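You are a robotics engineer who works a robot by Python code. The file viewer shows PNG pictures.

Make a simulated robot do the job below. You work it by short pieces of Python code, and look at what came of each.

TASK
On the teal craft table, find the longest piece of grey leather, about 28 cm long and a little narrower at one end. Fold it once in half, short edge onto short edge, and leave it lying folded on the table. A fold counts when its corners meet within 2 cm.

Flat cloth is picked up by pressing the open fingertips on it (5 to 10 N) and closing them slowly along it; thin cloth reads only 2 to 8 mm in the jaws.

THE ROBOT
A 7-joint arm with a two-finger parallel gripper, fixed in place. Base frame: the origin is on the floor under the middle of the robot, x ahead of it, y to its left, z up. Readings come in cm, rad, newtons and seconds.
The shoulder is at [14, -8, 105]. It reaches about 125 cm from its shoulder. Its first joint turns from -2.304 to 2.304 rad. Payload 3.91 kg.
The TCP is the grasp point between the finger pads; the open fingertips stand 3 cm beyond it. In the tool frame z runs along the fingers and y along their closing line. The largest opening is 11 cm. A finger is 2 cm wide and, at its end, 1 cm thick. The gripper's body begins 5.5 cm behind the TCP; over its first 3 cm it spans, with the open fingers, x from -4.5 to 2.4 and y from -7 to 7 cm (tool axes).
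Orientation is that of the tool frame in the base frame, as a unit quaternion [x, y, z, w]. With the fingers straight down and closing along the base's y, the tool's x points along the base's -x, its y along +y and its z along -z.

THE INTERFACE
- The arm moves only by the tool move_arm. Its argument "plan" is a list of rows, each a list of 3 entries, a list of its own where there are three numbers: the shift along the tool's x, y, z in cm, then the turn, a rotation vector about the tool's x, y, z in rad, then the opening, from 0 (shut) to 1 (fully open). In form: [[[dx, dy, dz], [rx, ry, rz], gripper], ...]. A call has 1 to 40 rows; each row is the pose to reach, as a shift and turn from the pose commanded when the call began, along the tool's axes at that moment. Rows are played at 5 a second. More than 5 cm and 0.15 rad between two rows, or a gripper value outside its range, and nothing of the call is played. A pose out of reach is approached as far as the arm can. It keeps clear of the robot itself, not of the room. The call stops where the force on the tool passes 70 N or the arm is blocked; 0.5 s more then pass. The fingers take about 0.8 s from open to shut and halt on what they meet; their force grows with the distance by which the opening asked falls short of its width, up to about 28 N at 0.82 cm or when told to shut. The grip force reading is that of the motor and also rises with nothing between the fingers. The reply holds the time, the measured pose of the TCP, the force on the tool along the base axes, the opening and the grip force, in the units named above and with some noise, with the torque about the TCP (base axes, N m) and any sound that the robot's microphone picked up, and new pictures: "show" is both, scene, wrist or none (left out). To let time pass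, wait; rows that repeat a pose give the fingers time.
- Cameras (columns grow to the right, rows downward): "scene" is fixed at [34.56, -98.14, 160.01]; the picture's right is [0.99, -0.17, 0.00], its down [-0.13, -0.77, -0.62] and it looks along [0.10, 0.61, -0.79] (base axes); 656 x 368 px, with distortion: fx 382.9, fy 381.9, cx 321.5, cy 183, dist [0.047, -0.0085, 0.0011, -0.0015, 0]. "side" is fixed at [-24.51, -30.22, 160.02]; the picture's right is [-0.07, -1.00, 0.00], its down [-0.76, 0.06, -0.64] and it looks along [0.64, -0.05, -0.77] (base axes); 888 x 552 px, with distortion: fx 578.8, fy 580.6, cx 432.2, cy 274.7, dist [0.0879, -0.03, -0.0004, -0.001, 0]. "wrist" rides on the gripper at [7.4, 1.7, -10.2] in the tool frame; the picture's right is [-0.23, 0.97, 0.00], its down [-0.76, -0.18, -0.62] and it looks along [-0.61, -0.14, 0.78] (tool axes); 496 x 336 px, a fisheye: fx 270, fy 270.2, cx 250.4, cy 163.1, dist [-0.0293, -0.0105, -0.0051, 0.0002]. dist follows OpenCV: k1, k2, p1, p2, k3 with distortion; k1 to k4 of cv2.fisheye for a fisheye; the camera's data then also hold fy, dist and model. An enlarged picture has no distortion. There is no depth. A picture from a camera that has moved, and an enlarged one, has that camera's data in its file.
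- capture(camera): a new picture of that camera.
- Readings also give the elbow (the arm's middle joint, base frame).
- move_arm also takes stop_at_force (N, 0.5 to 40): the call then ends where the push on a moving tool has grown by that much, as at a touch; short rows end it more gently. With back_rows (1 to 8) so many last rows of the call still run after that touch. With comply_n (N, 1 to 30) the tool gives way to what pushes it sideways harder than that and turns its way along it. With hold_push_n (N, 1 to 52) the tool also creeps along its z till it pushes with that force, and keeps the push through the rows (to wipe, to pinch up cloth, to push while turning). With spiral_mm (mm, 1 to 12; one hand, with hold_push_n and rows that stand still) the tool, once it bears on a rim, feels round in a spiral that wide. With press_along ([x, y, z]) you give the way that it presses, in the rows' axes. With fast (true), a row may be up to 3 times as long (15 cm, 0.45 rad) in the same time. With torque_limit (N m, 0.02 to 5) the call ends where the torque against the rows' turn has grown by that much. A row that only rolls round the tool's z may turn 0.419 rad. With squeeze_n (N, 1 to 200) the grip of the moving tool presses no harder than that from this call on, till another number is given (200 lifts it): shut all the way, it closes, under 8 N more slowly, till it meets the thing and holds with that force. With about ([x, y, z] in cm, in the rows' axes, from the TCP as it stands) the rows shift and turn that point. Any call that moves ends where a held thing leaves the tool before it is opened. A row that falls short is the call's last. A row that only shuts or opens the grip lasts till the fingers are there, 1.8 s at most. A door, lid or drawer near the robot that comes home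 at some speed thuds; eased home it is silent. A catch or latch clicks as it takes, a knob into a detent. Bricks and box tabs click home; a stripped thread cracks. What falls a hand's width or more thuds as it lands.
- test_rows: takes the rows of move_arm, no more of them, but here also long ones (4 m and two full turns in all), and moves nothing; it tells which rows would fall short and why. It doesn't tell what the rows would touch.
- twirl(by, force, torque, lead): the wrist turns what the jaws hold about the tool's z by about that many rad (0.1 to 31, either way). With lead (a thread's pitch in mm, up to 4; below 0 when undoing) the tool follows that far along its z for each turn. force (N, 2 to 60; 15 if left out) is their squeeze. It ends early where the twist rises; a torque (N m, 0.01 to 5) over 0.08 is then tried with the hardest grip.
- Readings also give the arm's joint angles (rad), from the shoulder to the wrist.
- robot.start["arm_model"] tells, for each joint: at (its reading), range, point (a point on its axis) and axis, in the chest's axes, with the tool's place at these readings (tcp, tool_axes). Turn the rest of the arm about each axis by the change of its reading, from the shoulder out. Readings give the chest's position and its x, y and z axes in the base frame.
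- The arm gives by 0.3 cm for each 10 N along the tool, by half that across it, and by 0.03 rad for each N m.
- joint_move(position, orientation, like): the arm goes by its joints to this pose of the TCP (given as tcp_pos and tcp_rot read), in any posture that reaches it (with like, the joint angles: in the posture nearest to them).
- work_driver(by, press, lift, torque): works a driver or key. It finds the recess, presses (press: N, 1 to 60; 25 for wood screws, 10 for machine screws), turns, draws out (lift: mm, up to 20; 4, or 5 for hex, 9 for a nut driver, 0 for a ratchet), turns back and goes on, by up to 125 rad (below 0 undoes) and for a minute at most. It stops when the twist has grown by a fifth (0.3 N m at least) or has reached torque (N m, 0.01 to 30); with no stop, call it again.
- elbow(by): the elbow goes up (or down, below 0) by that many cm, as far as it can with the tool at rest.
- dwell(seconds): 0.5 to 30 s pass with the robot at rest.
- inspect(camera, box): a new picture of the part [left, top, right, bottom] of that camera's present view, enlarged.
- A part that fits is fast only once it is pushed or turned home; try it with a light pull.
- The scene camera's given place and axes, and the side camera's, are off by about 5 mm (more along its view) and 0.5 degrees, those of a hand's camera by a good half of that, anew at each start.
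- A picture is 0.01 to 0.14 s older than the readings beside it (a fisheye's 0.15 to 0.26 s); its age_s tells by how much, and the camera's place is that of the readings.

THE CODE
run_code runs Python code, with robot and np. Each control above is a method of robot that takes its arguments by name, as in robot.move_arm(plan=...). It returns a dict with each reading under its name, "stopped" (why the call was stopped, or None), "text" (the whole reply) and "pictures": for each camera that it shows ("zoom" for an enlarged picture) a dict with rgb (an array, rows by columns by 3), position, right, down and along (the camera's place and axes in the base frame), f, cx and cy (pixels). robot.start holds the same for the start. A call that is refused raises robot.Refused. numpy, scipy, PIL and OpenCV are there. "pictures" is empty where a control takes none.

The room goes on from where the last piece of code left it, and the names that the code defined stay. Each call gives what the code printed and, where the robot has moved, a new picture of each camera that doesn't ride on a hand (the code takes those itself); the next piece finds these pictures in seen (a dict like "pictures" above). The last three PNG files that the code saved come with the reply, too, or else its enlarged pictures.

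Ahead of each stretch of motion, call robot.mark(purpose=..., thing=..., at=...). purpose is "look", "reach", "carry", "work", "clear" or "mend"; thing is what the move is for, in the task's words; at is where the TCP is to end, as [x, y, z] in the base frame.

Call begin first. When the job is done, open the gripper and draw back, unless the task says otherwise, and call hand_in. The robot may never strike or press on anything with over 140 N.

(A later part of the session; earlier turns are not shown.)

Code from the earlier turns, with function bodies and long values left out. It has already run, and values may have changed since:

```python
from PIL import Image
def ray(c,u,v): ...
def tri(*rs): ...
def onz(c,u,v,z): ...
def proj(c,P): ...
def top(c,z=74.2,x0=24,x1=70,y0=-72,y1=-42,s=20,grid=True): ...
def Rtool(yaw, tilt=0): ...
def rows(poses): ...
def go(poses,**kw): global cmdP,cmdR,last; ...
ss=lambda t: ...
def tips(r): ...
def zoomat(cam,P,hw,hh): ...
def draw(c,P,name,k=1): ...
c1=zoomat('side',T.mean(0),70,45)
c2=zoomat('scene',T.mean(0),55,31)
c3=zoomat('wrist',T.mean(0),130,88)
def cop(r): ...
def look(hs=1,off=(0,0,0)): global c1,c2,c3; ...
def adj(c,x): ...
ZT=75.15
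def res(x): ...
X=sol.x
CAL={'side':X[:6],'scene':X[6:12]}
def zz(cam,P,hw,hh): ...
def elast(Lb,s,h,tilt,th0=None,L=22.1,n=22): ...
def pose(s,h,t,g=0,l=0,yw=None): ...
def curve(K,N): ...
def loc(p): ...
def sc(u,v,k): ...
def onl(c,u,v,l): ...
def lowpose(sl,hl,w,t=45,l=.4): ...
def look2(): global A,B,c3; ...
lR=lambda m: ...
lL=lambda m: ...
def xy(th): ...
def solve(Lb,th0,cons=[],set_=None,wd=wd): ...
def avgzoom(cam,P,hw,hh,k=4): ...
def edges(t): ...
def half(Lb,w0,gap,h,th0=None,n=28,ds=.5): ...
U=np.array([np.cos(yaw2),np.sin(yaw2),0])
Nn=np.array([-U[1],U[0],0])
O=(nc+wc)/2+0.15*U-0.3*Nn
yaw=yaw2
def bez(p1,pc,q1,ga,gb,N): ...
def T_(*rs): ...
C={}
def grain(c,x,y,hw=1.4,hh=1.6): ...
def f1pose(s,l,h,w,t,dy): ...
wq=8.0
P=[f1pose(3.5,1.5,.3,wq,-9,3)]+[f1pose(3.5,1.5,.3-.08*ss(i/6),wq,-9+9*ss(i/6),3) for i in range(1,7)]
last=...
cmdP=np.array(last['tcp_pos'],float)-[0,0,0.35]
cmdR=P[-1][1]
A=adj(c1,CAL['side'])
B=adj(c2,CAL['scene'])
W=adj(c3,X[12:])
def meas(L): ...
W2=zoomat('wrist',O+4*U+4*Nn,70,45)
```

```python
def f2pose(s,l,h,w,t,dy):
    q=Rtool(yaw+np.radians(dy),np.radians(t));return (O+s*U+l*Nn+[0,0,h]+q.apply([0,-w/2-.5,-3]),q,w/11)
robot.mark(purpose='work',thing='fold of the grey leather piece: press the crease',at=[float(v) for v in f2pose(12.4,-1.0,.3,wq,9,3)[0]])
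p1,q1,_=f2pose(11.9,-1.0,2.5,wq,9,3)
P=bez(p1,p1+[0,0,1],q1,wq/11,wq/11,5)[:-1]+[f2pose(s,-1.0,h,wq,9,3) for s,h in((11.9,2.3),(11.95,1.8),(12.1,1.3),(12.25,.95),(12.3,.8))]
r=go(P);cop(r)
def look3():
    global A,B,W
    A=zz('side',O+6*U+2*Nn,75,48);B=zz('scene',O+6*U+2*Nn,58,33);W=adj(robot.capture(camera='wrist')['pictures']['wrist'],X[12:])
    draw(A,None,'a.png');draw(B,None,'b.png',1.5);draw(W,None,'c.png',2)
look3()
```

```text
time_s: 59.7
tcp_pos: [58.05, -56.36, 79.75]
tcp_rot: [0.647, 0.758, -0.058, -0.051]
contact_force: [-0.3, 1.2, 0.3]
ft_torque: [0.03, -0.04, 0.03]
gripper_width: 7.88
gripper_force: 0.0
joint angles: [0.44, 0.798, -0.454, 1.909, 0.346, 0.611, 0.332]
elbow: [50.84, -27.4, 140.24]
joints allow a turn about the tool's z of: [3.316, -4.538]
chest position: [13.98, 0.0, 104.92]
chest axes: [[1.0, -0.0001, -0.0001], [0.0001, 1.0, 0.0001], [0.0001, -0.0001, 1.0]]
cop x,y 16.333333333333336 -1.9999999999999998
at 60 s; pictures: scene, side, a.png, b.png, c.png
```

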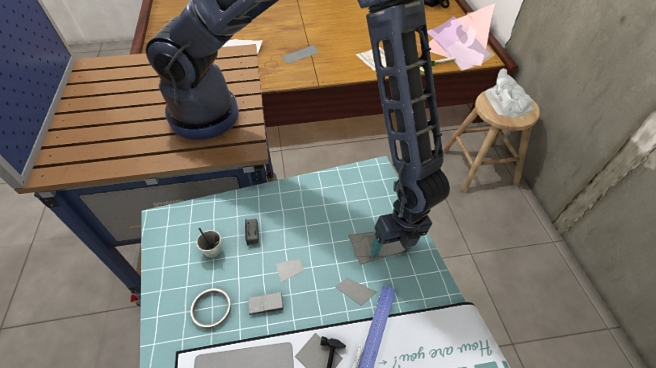

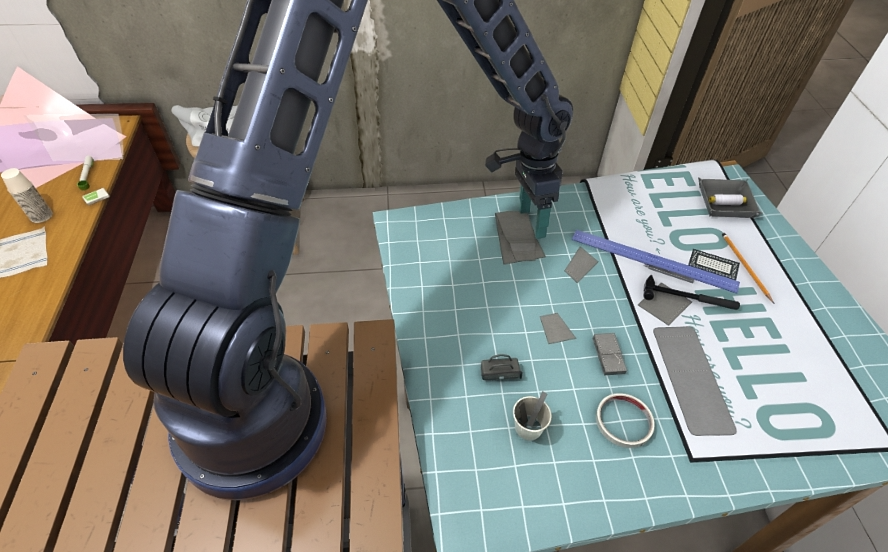

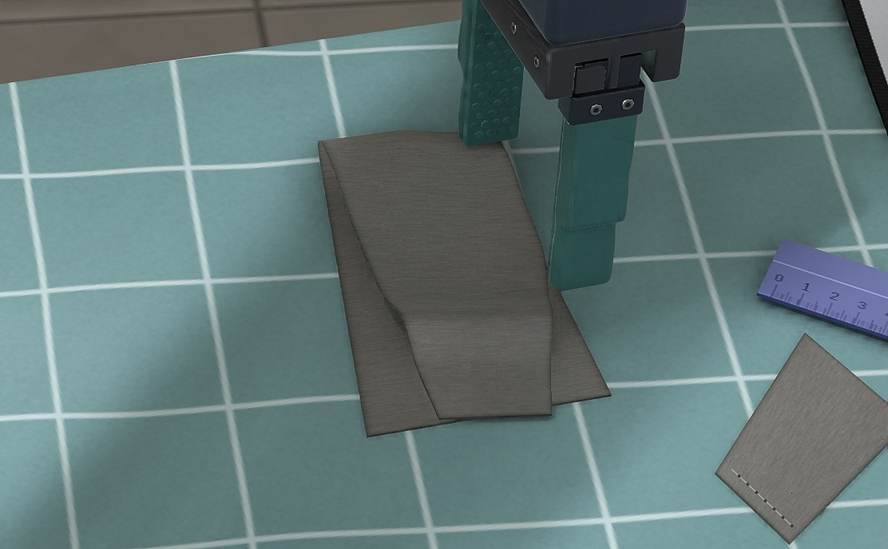

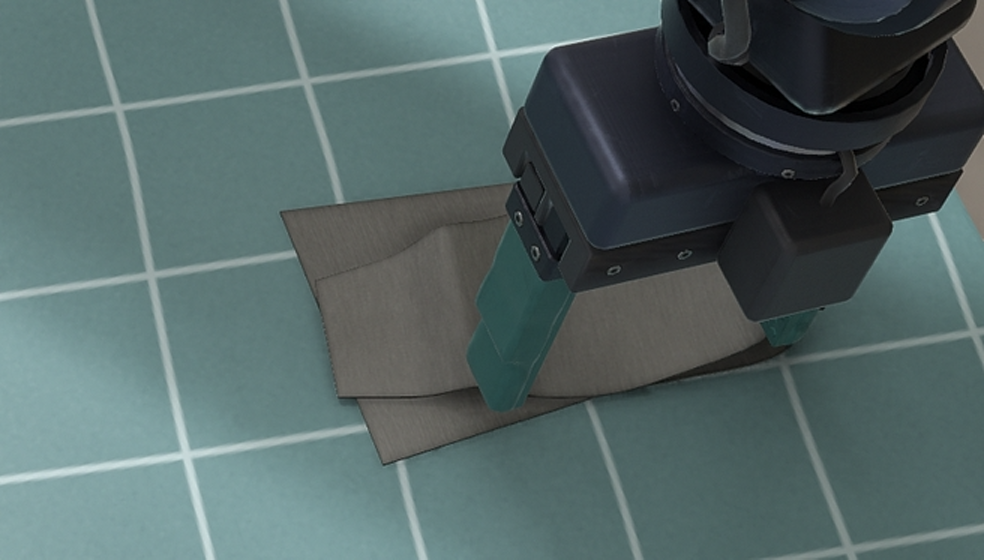

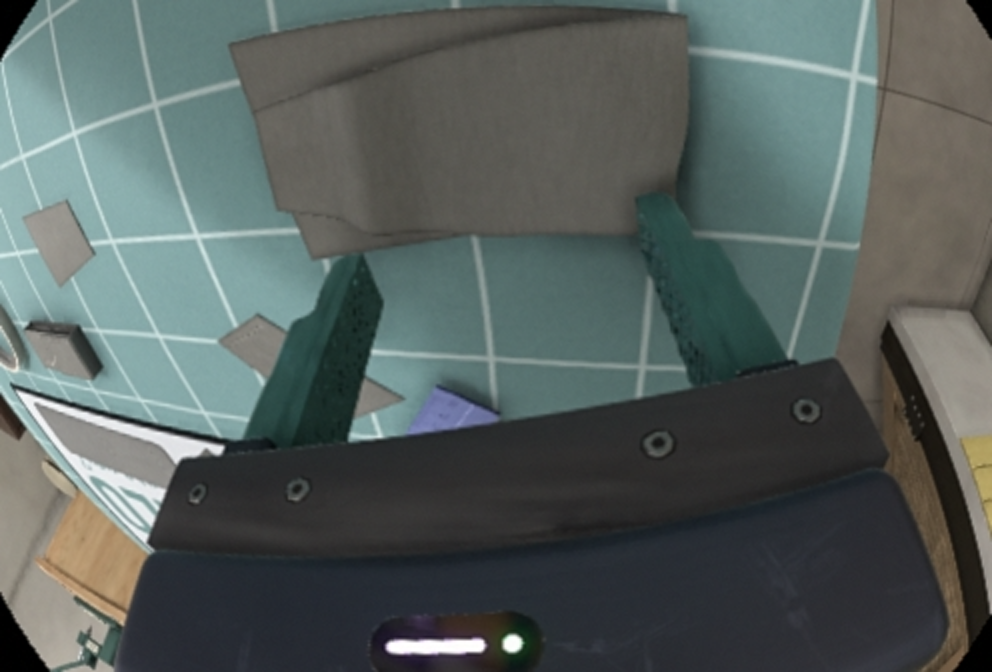

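```python
r=go([f2pose(s,-1.0,h,wq,9,3) for s,h in((12.45,.65),(12.6,.45),(12.7,.25),(12.75,.05),(12.75,-.1))],stop_at_force=8);cop(r);look3()
```

```text
time_s: 61.0
tcp_pos: [58.34, -56.39, 79.04]
tcp_rot: [0.647, 0.758, -0.058, -0.051]
contact_force: [0.1, -0.4, 0.6]
ft_torque: [-0.02, -0.06, 0.0]
gripper_width: 7.88
gripper_force: 0.1
joint angles: [0.442, 0.812, -0.447, 1.902, 0.353, 0.604, 0.333]
elbow: [51.22, -27.69, 139.17]
joints allow a turn about the tool's z of: [3.316, -4.538]
chest position: [13.97, 0.0, 104.92]
chest axes: [[1.0, -0.0001, 0.0], [0.0001, 1.0, 0.0], [0.0, 0.0, 1.0]]
cop x,y 9.5 -1.3333333333333335
at 61 s; pictures: scene, side, a.png, b.png, c.png
```

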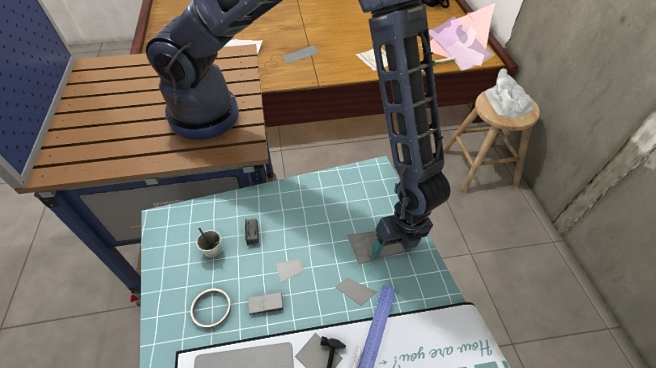

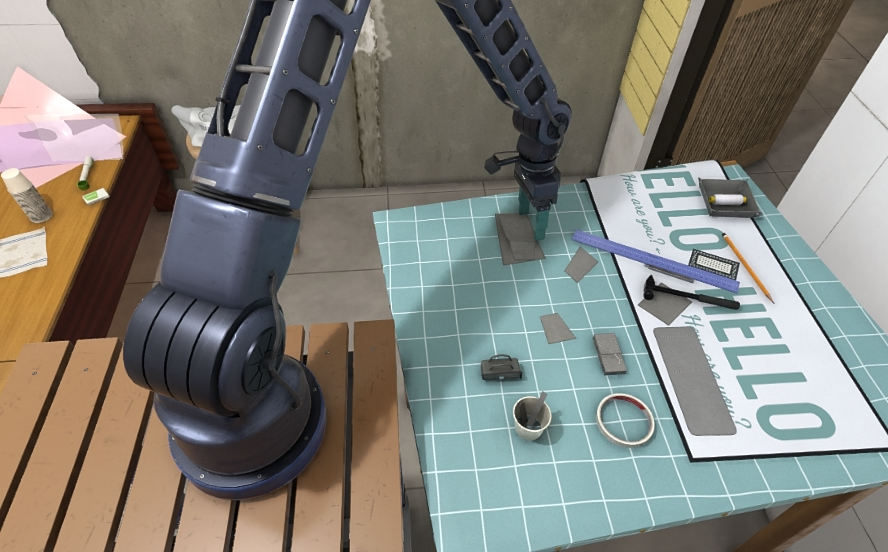

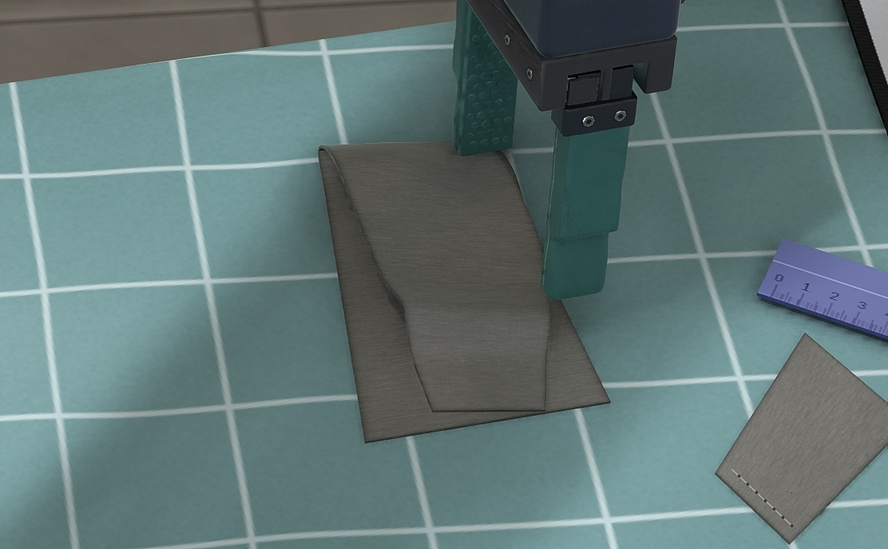

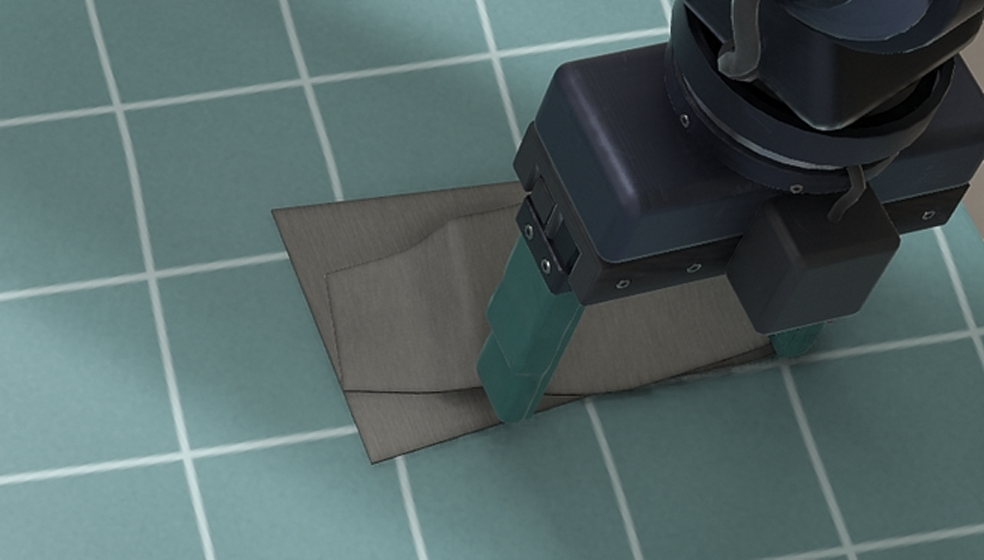

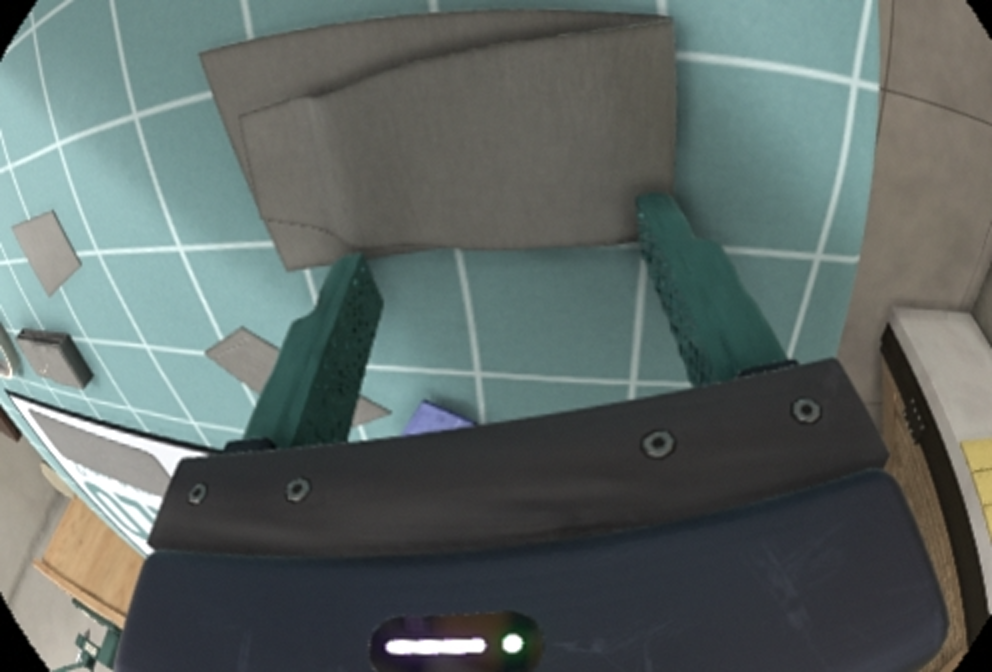

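```python
robot.mark(purpose='clear',thing='folded grey leather piece',at=[float(v) for v in cmdP+[0,0,4]+2*Nn])
r=go([(cmdP+[0,0,h]+l*Nn,cmdR,wq/11) for h,l in((.3,0),(.8,0),(1.4,0),(2.1,.1),(2.9,.6),(3.6,1.4),(4,2))]);look3()
```

```text
time_s: 62.9
tcp_pos: [58.22, -54.38, 82.89]
tcp_rot: [0.646, 0.759, -0.059, -0.049]
contact_force: [0.5, -0.3, -0.2]
ft_torque: [-0.01, 0.02, 0.01]
gripper_width: 7.9
gripper_force: 0.1
joint angles: [0.393, 0.738, -0.478, 1.948, 0.326, 0.635, 0.361]
elbow: [49.55, -25.1, 142.47]
joints allow a turn about the tool's z of: [3.316, -4.538]
chest position: [13.98, 0.0, 104.92]
chest axes: [[1.0, -0.0001, -0.0001], [0.0001, 1.0, 0.0001], [0.0001, -0.0001, 1.0]]
at 63 s; pictures: scene, side, a.png, b.png, c.png
```

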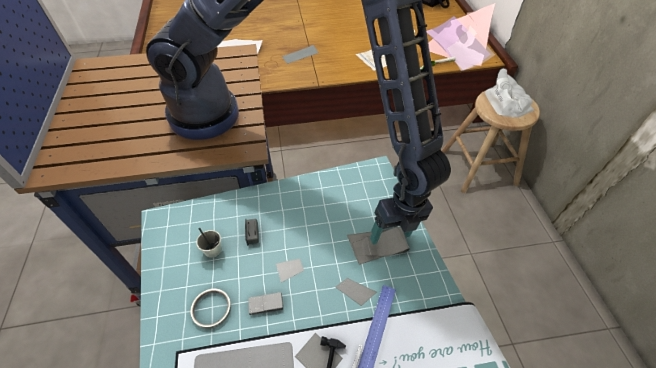

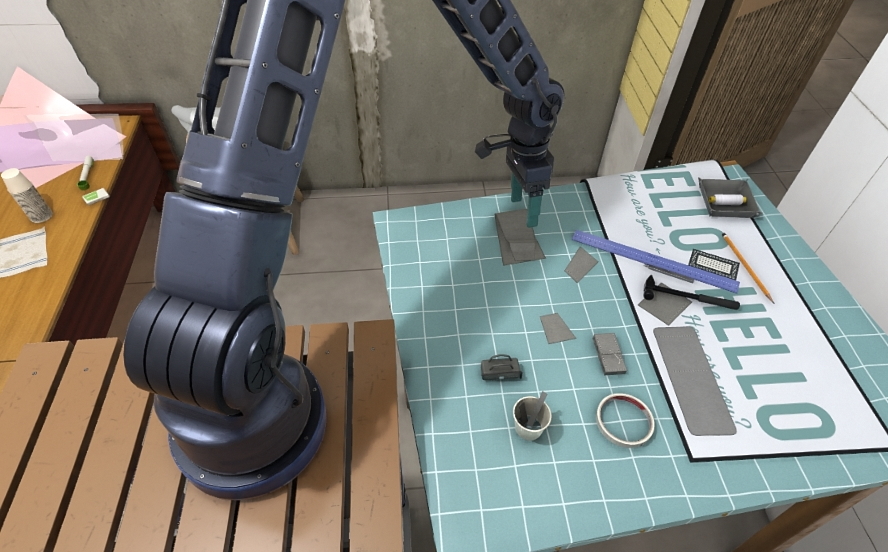

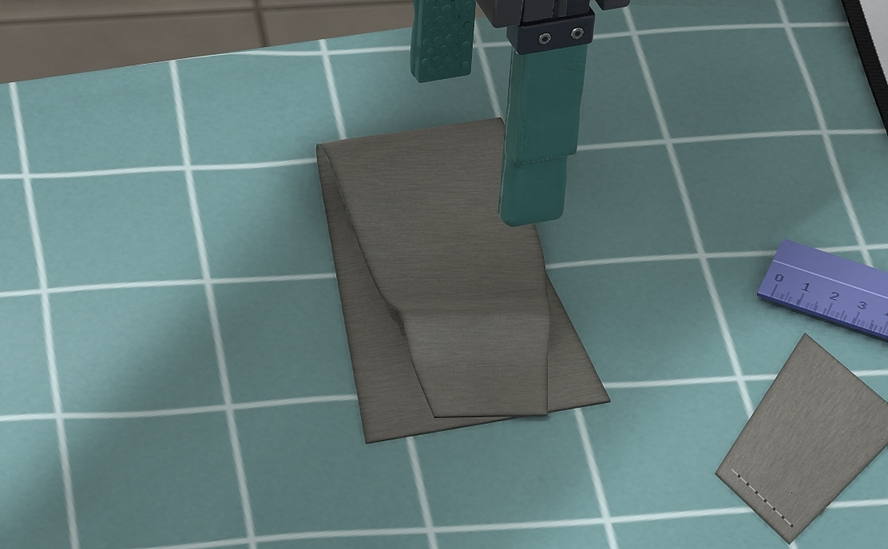

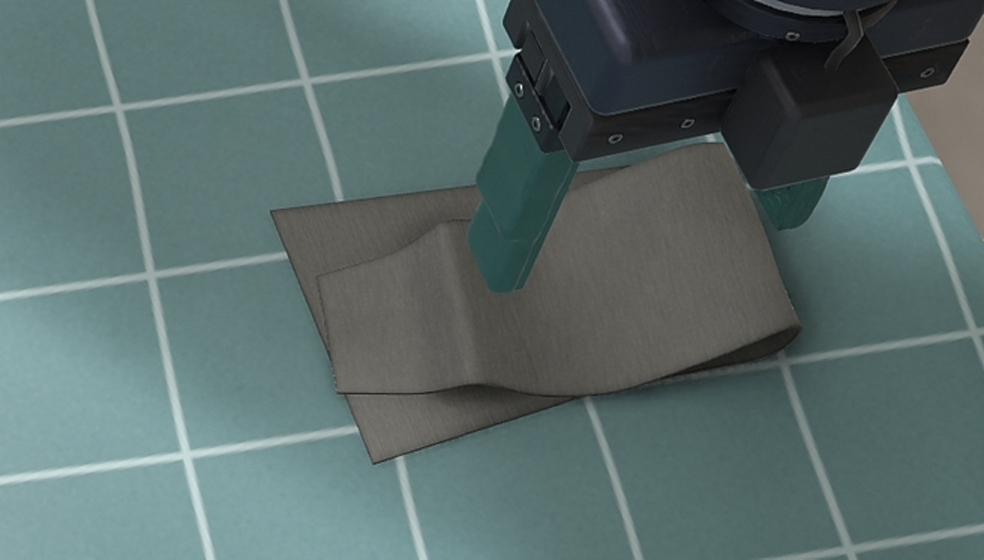

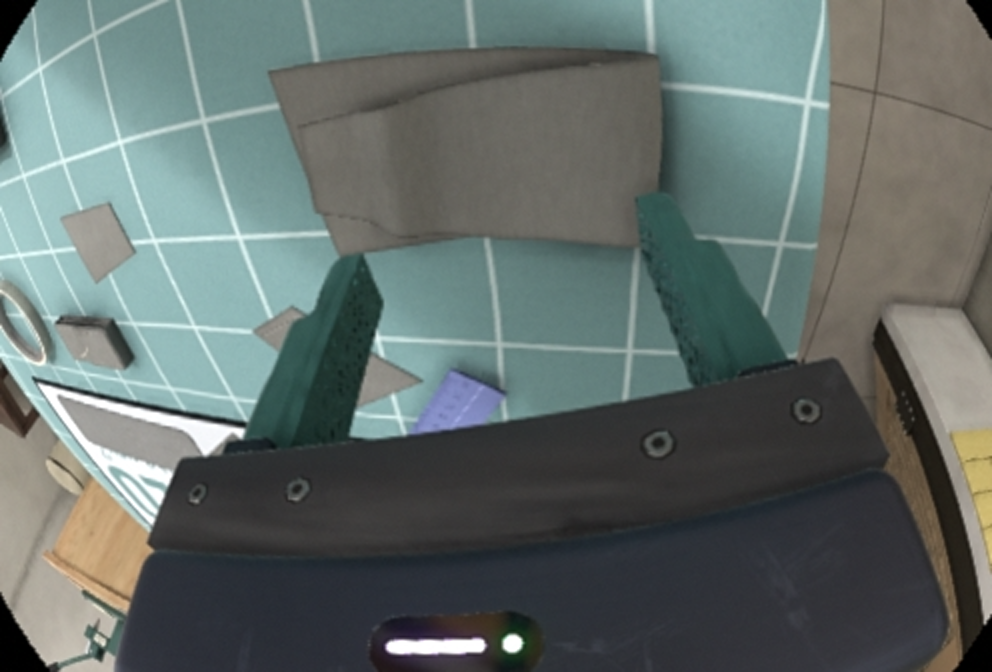

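```python
meas([('wL',(366,443),(270,210)),('wR',(610,402),(373,464)),('nL',(435,417),(318,277)),('nR',(547,415),(337,394)),('humpL',(403,313),(447,221)),('humpR',(549,314),(476,384)),('noseL',(317,145),(724,144)),('noseR',(501,118),(801,328))])
```

```text
wL [-0.54  6.61 -0.05] [0.01 0.01]
wR [-0.28 -2.06 -0.12] [0.01 0.01]
nL [0.1  4.02 0.  ] [0.01 0.01]
nR [-0.57  0.26  0.01] [0.03 0.03]
humpL [4.07 4.17 1.09] [0.04 0.04]
humpR [ 3.19 -0.89  0.81] [0.06 0.06]
noseL [13.22  4.73  0.5 ] [0. 0.]
noseR [12.66 -1.95  1.13] [0. 0.]
L 2.6652752584805697 R 2.3433620993633624 widths 8.672393669218971 3.8185080046485735
centres [ 0.18 -0.13  0.09]
at 63 s; pictures: none, as the robot has not moved
```

```python
p1=np.array([58.0,-42.0,97.0])
robot.mark(purpose='clear',thing='folded grey leather piece',at=[58.0,-42.0,97.0])
r=go(bez(p1,cmdP+[0,1,8],Rtool(yaw),wq/11,1.0,10))
robot.dwell(seconds=3)
look3()
s1=zz('side',[48,-56,75],110,80);Image.fromarray(top(s1,ZT)).save('c.png')
```

```text
time_s: 65.4
tcp_pos: [58.1, -41.95, 96.9]
tcp_rot: [0.666, 0.746, 0.001, -0.001]
contact_force: [0.1, 0.2, 0.4]
ft_torque: [0.02, 0.0, -0.02]
gripper_width: 10.99
gripper_force: 0.0
joint angles: [0.204, 0.379, -0.527, 2.159, 0.307, 0.675, 0.518]
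elbow: [36.63, -15.06, 153.96]
joints allow a turn about the tool's z of: [3.316, -4.887]
chest position: [13.97, 0.0, 104.92]
chest axes: [[1.0, -0.0001, 0.0], [0.0001, 1.0, 0.0001], [0.0, -0.0001, 1.0]]
at 68 s; pictures: scene, side, a.png, b.png, c.png
```

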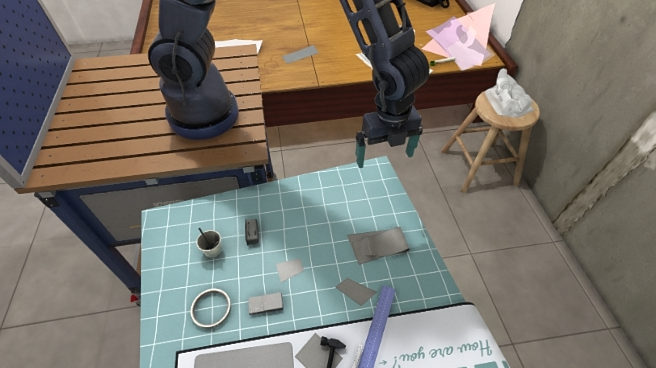

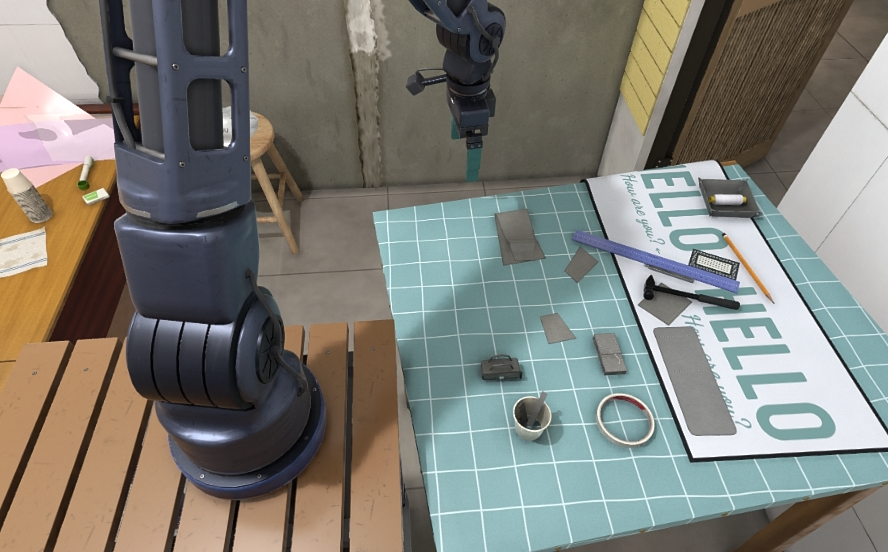

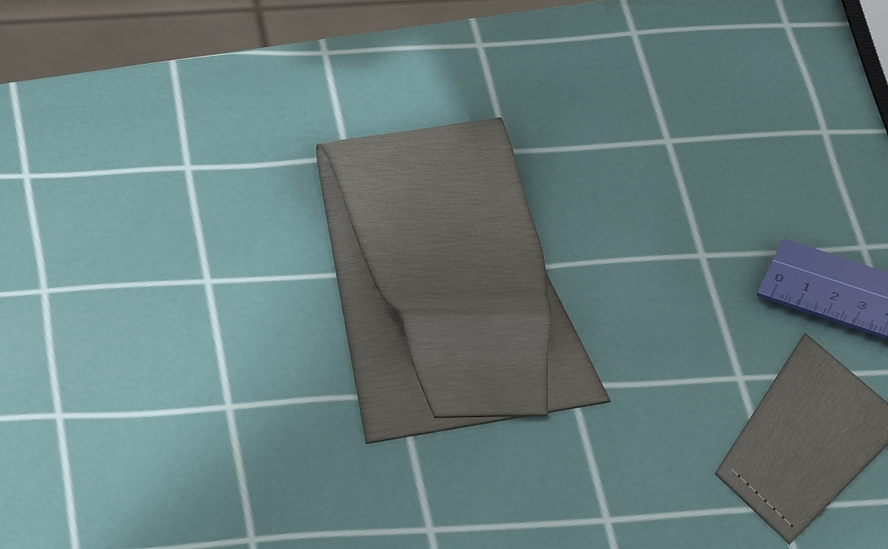

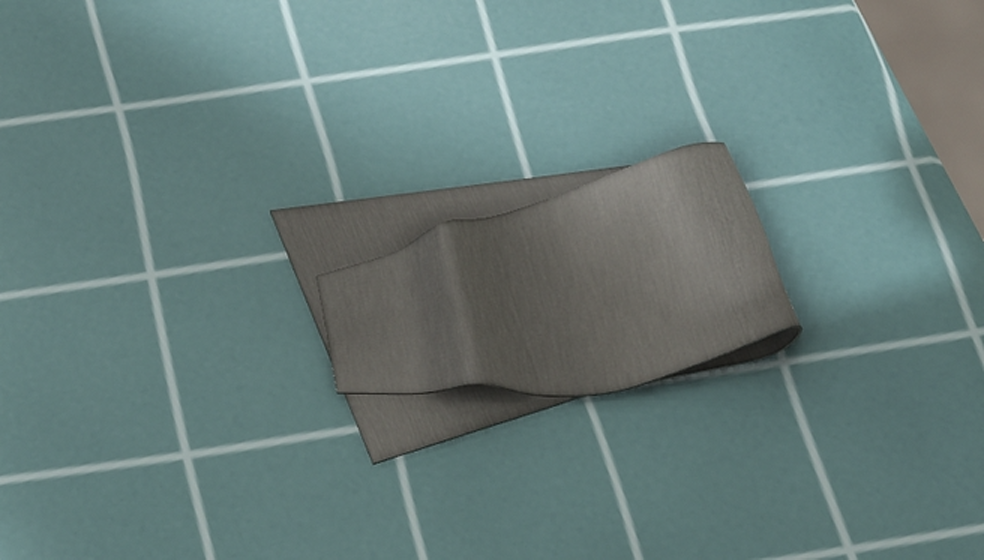

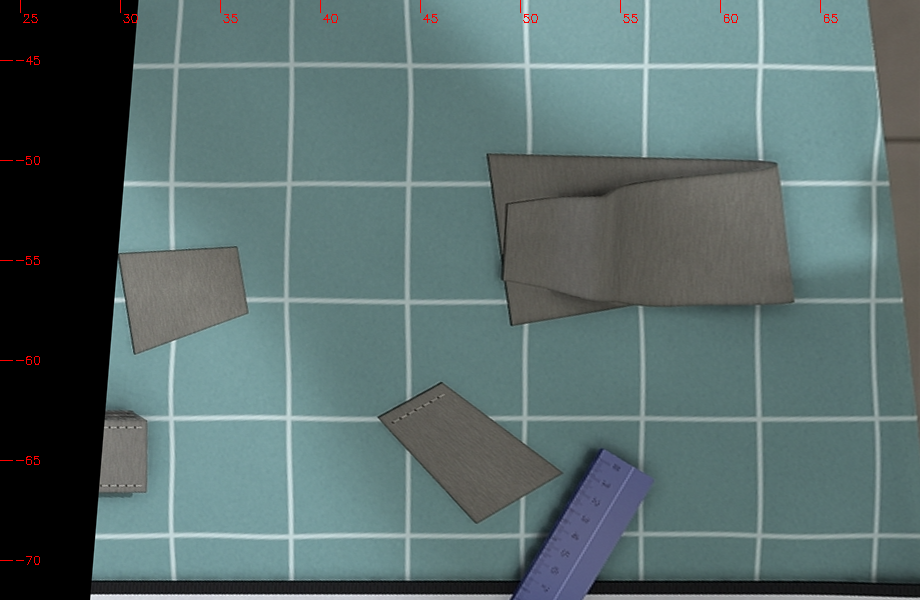

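Request:
hand_in()

```text
Handed in.
```

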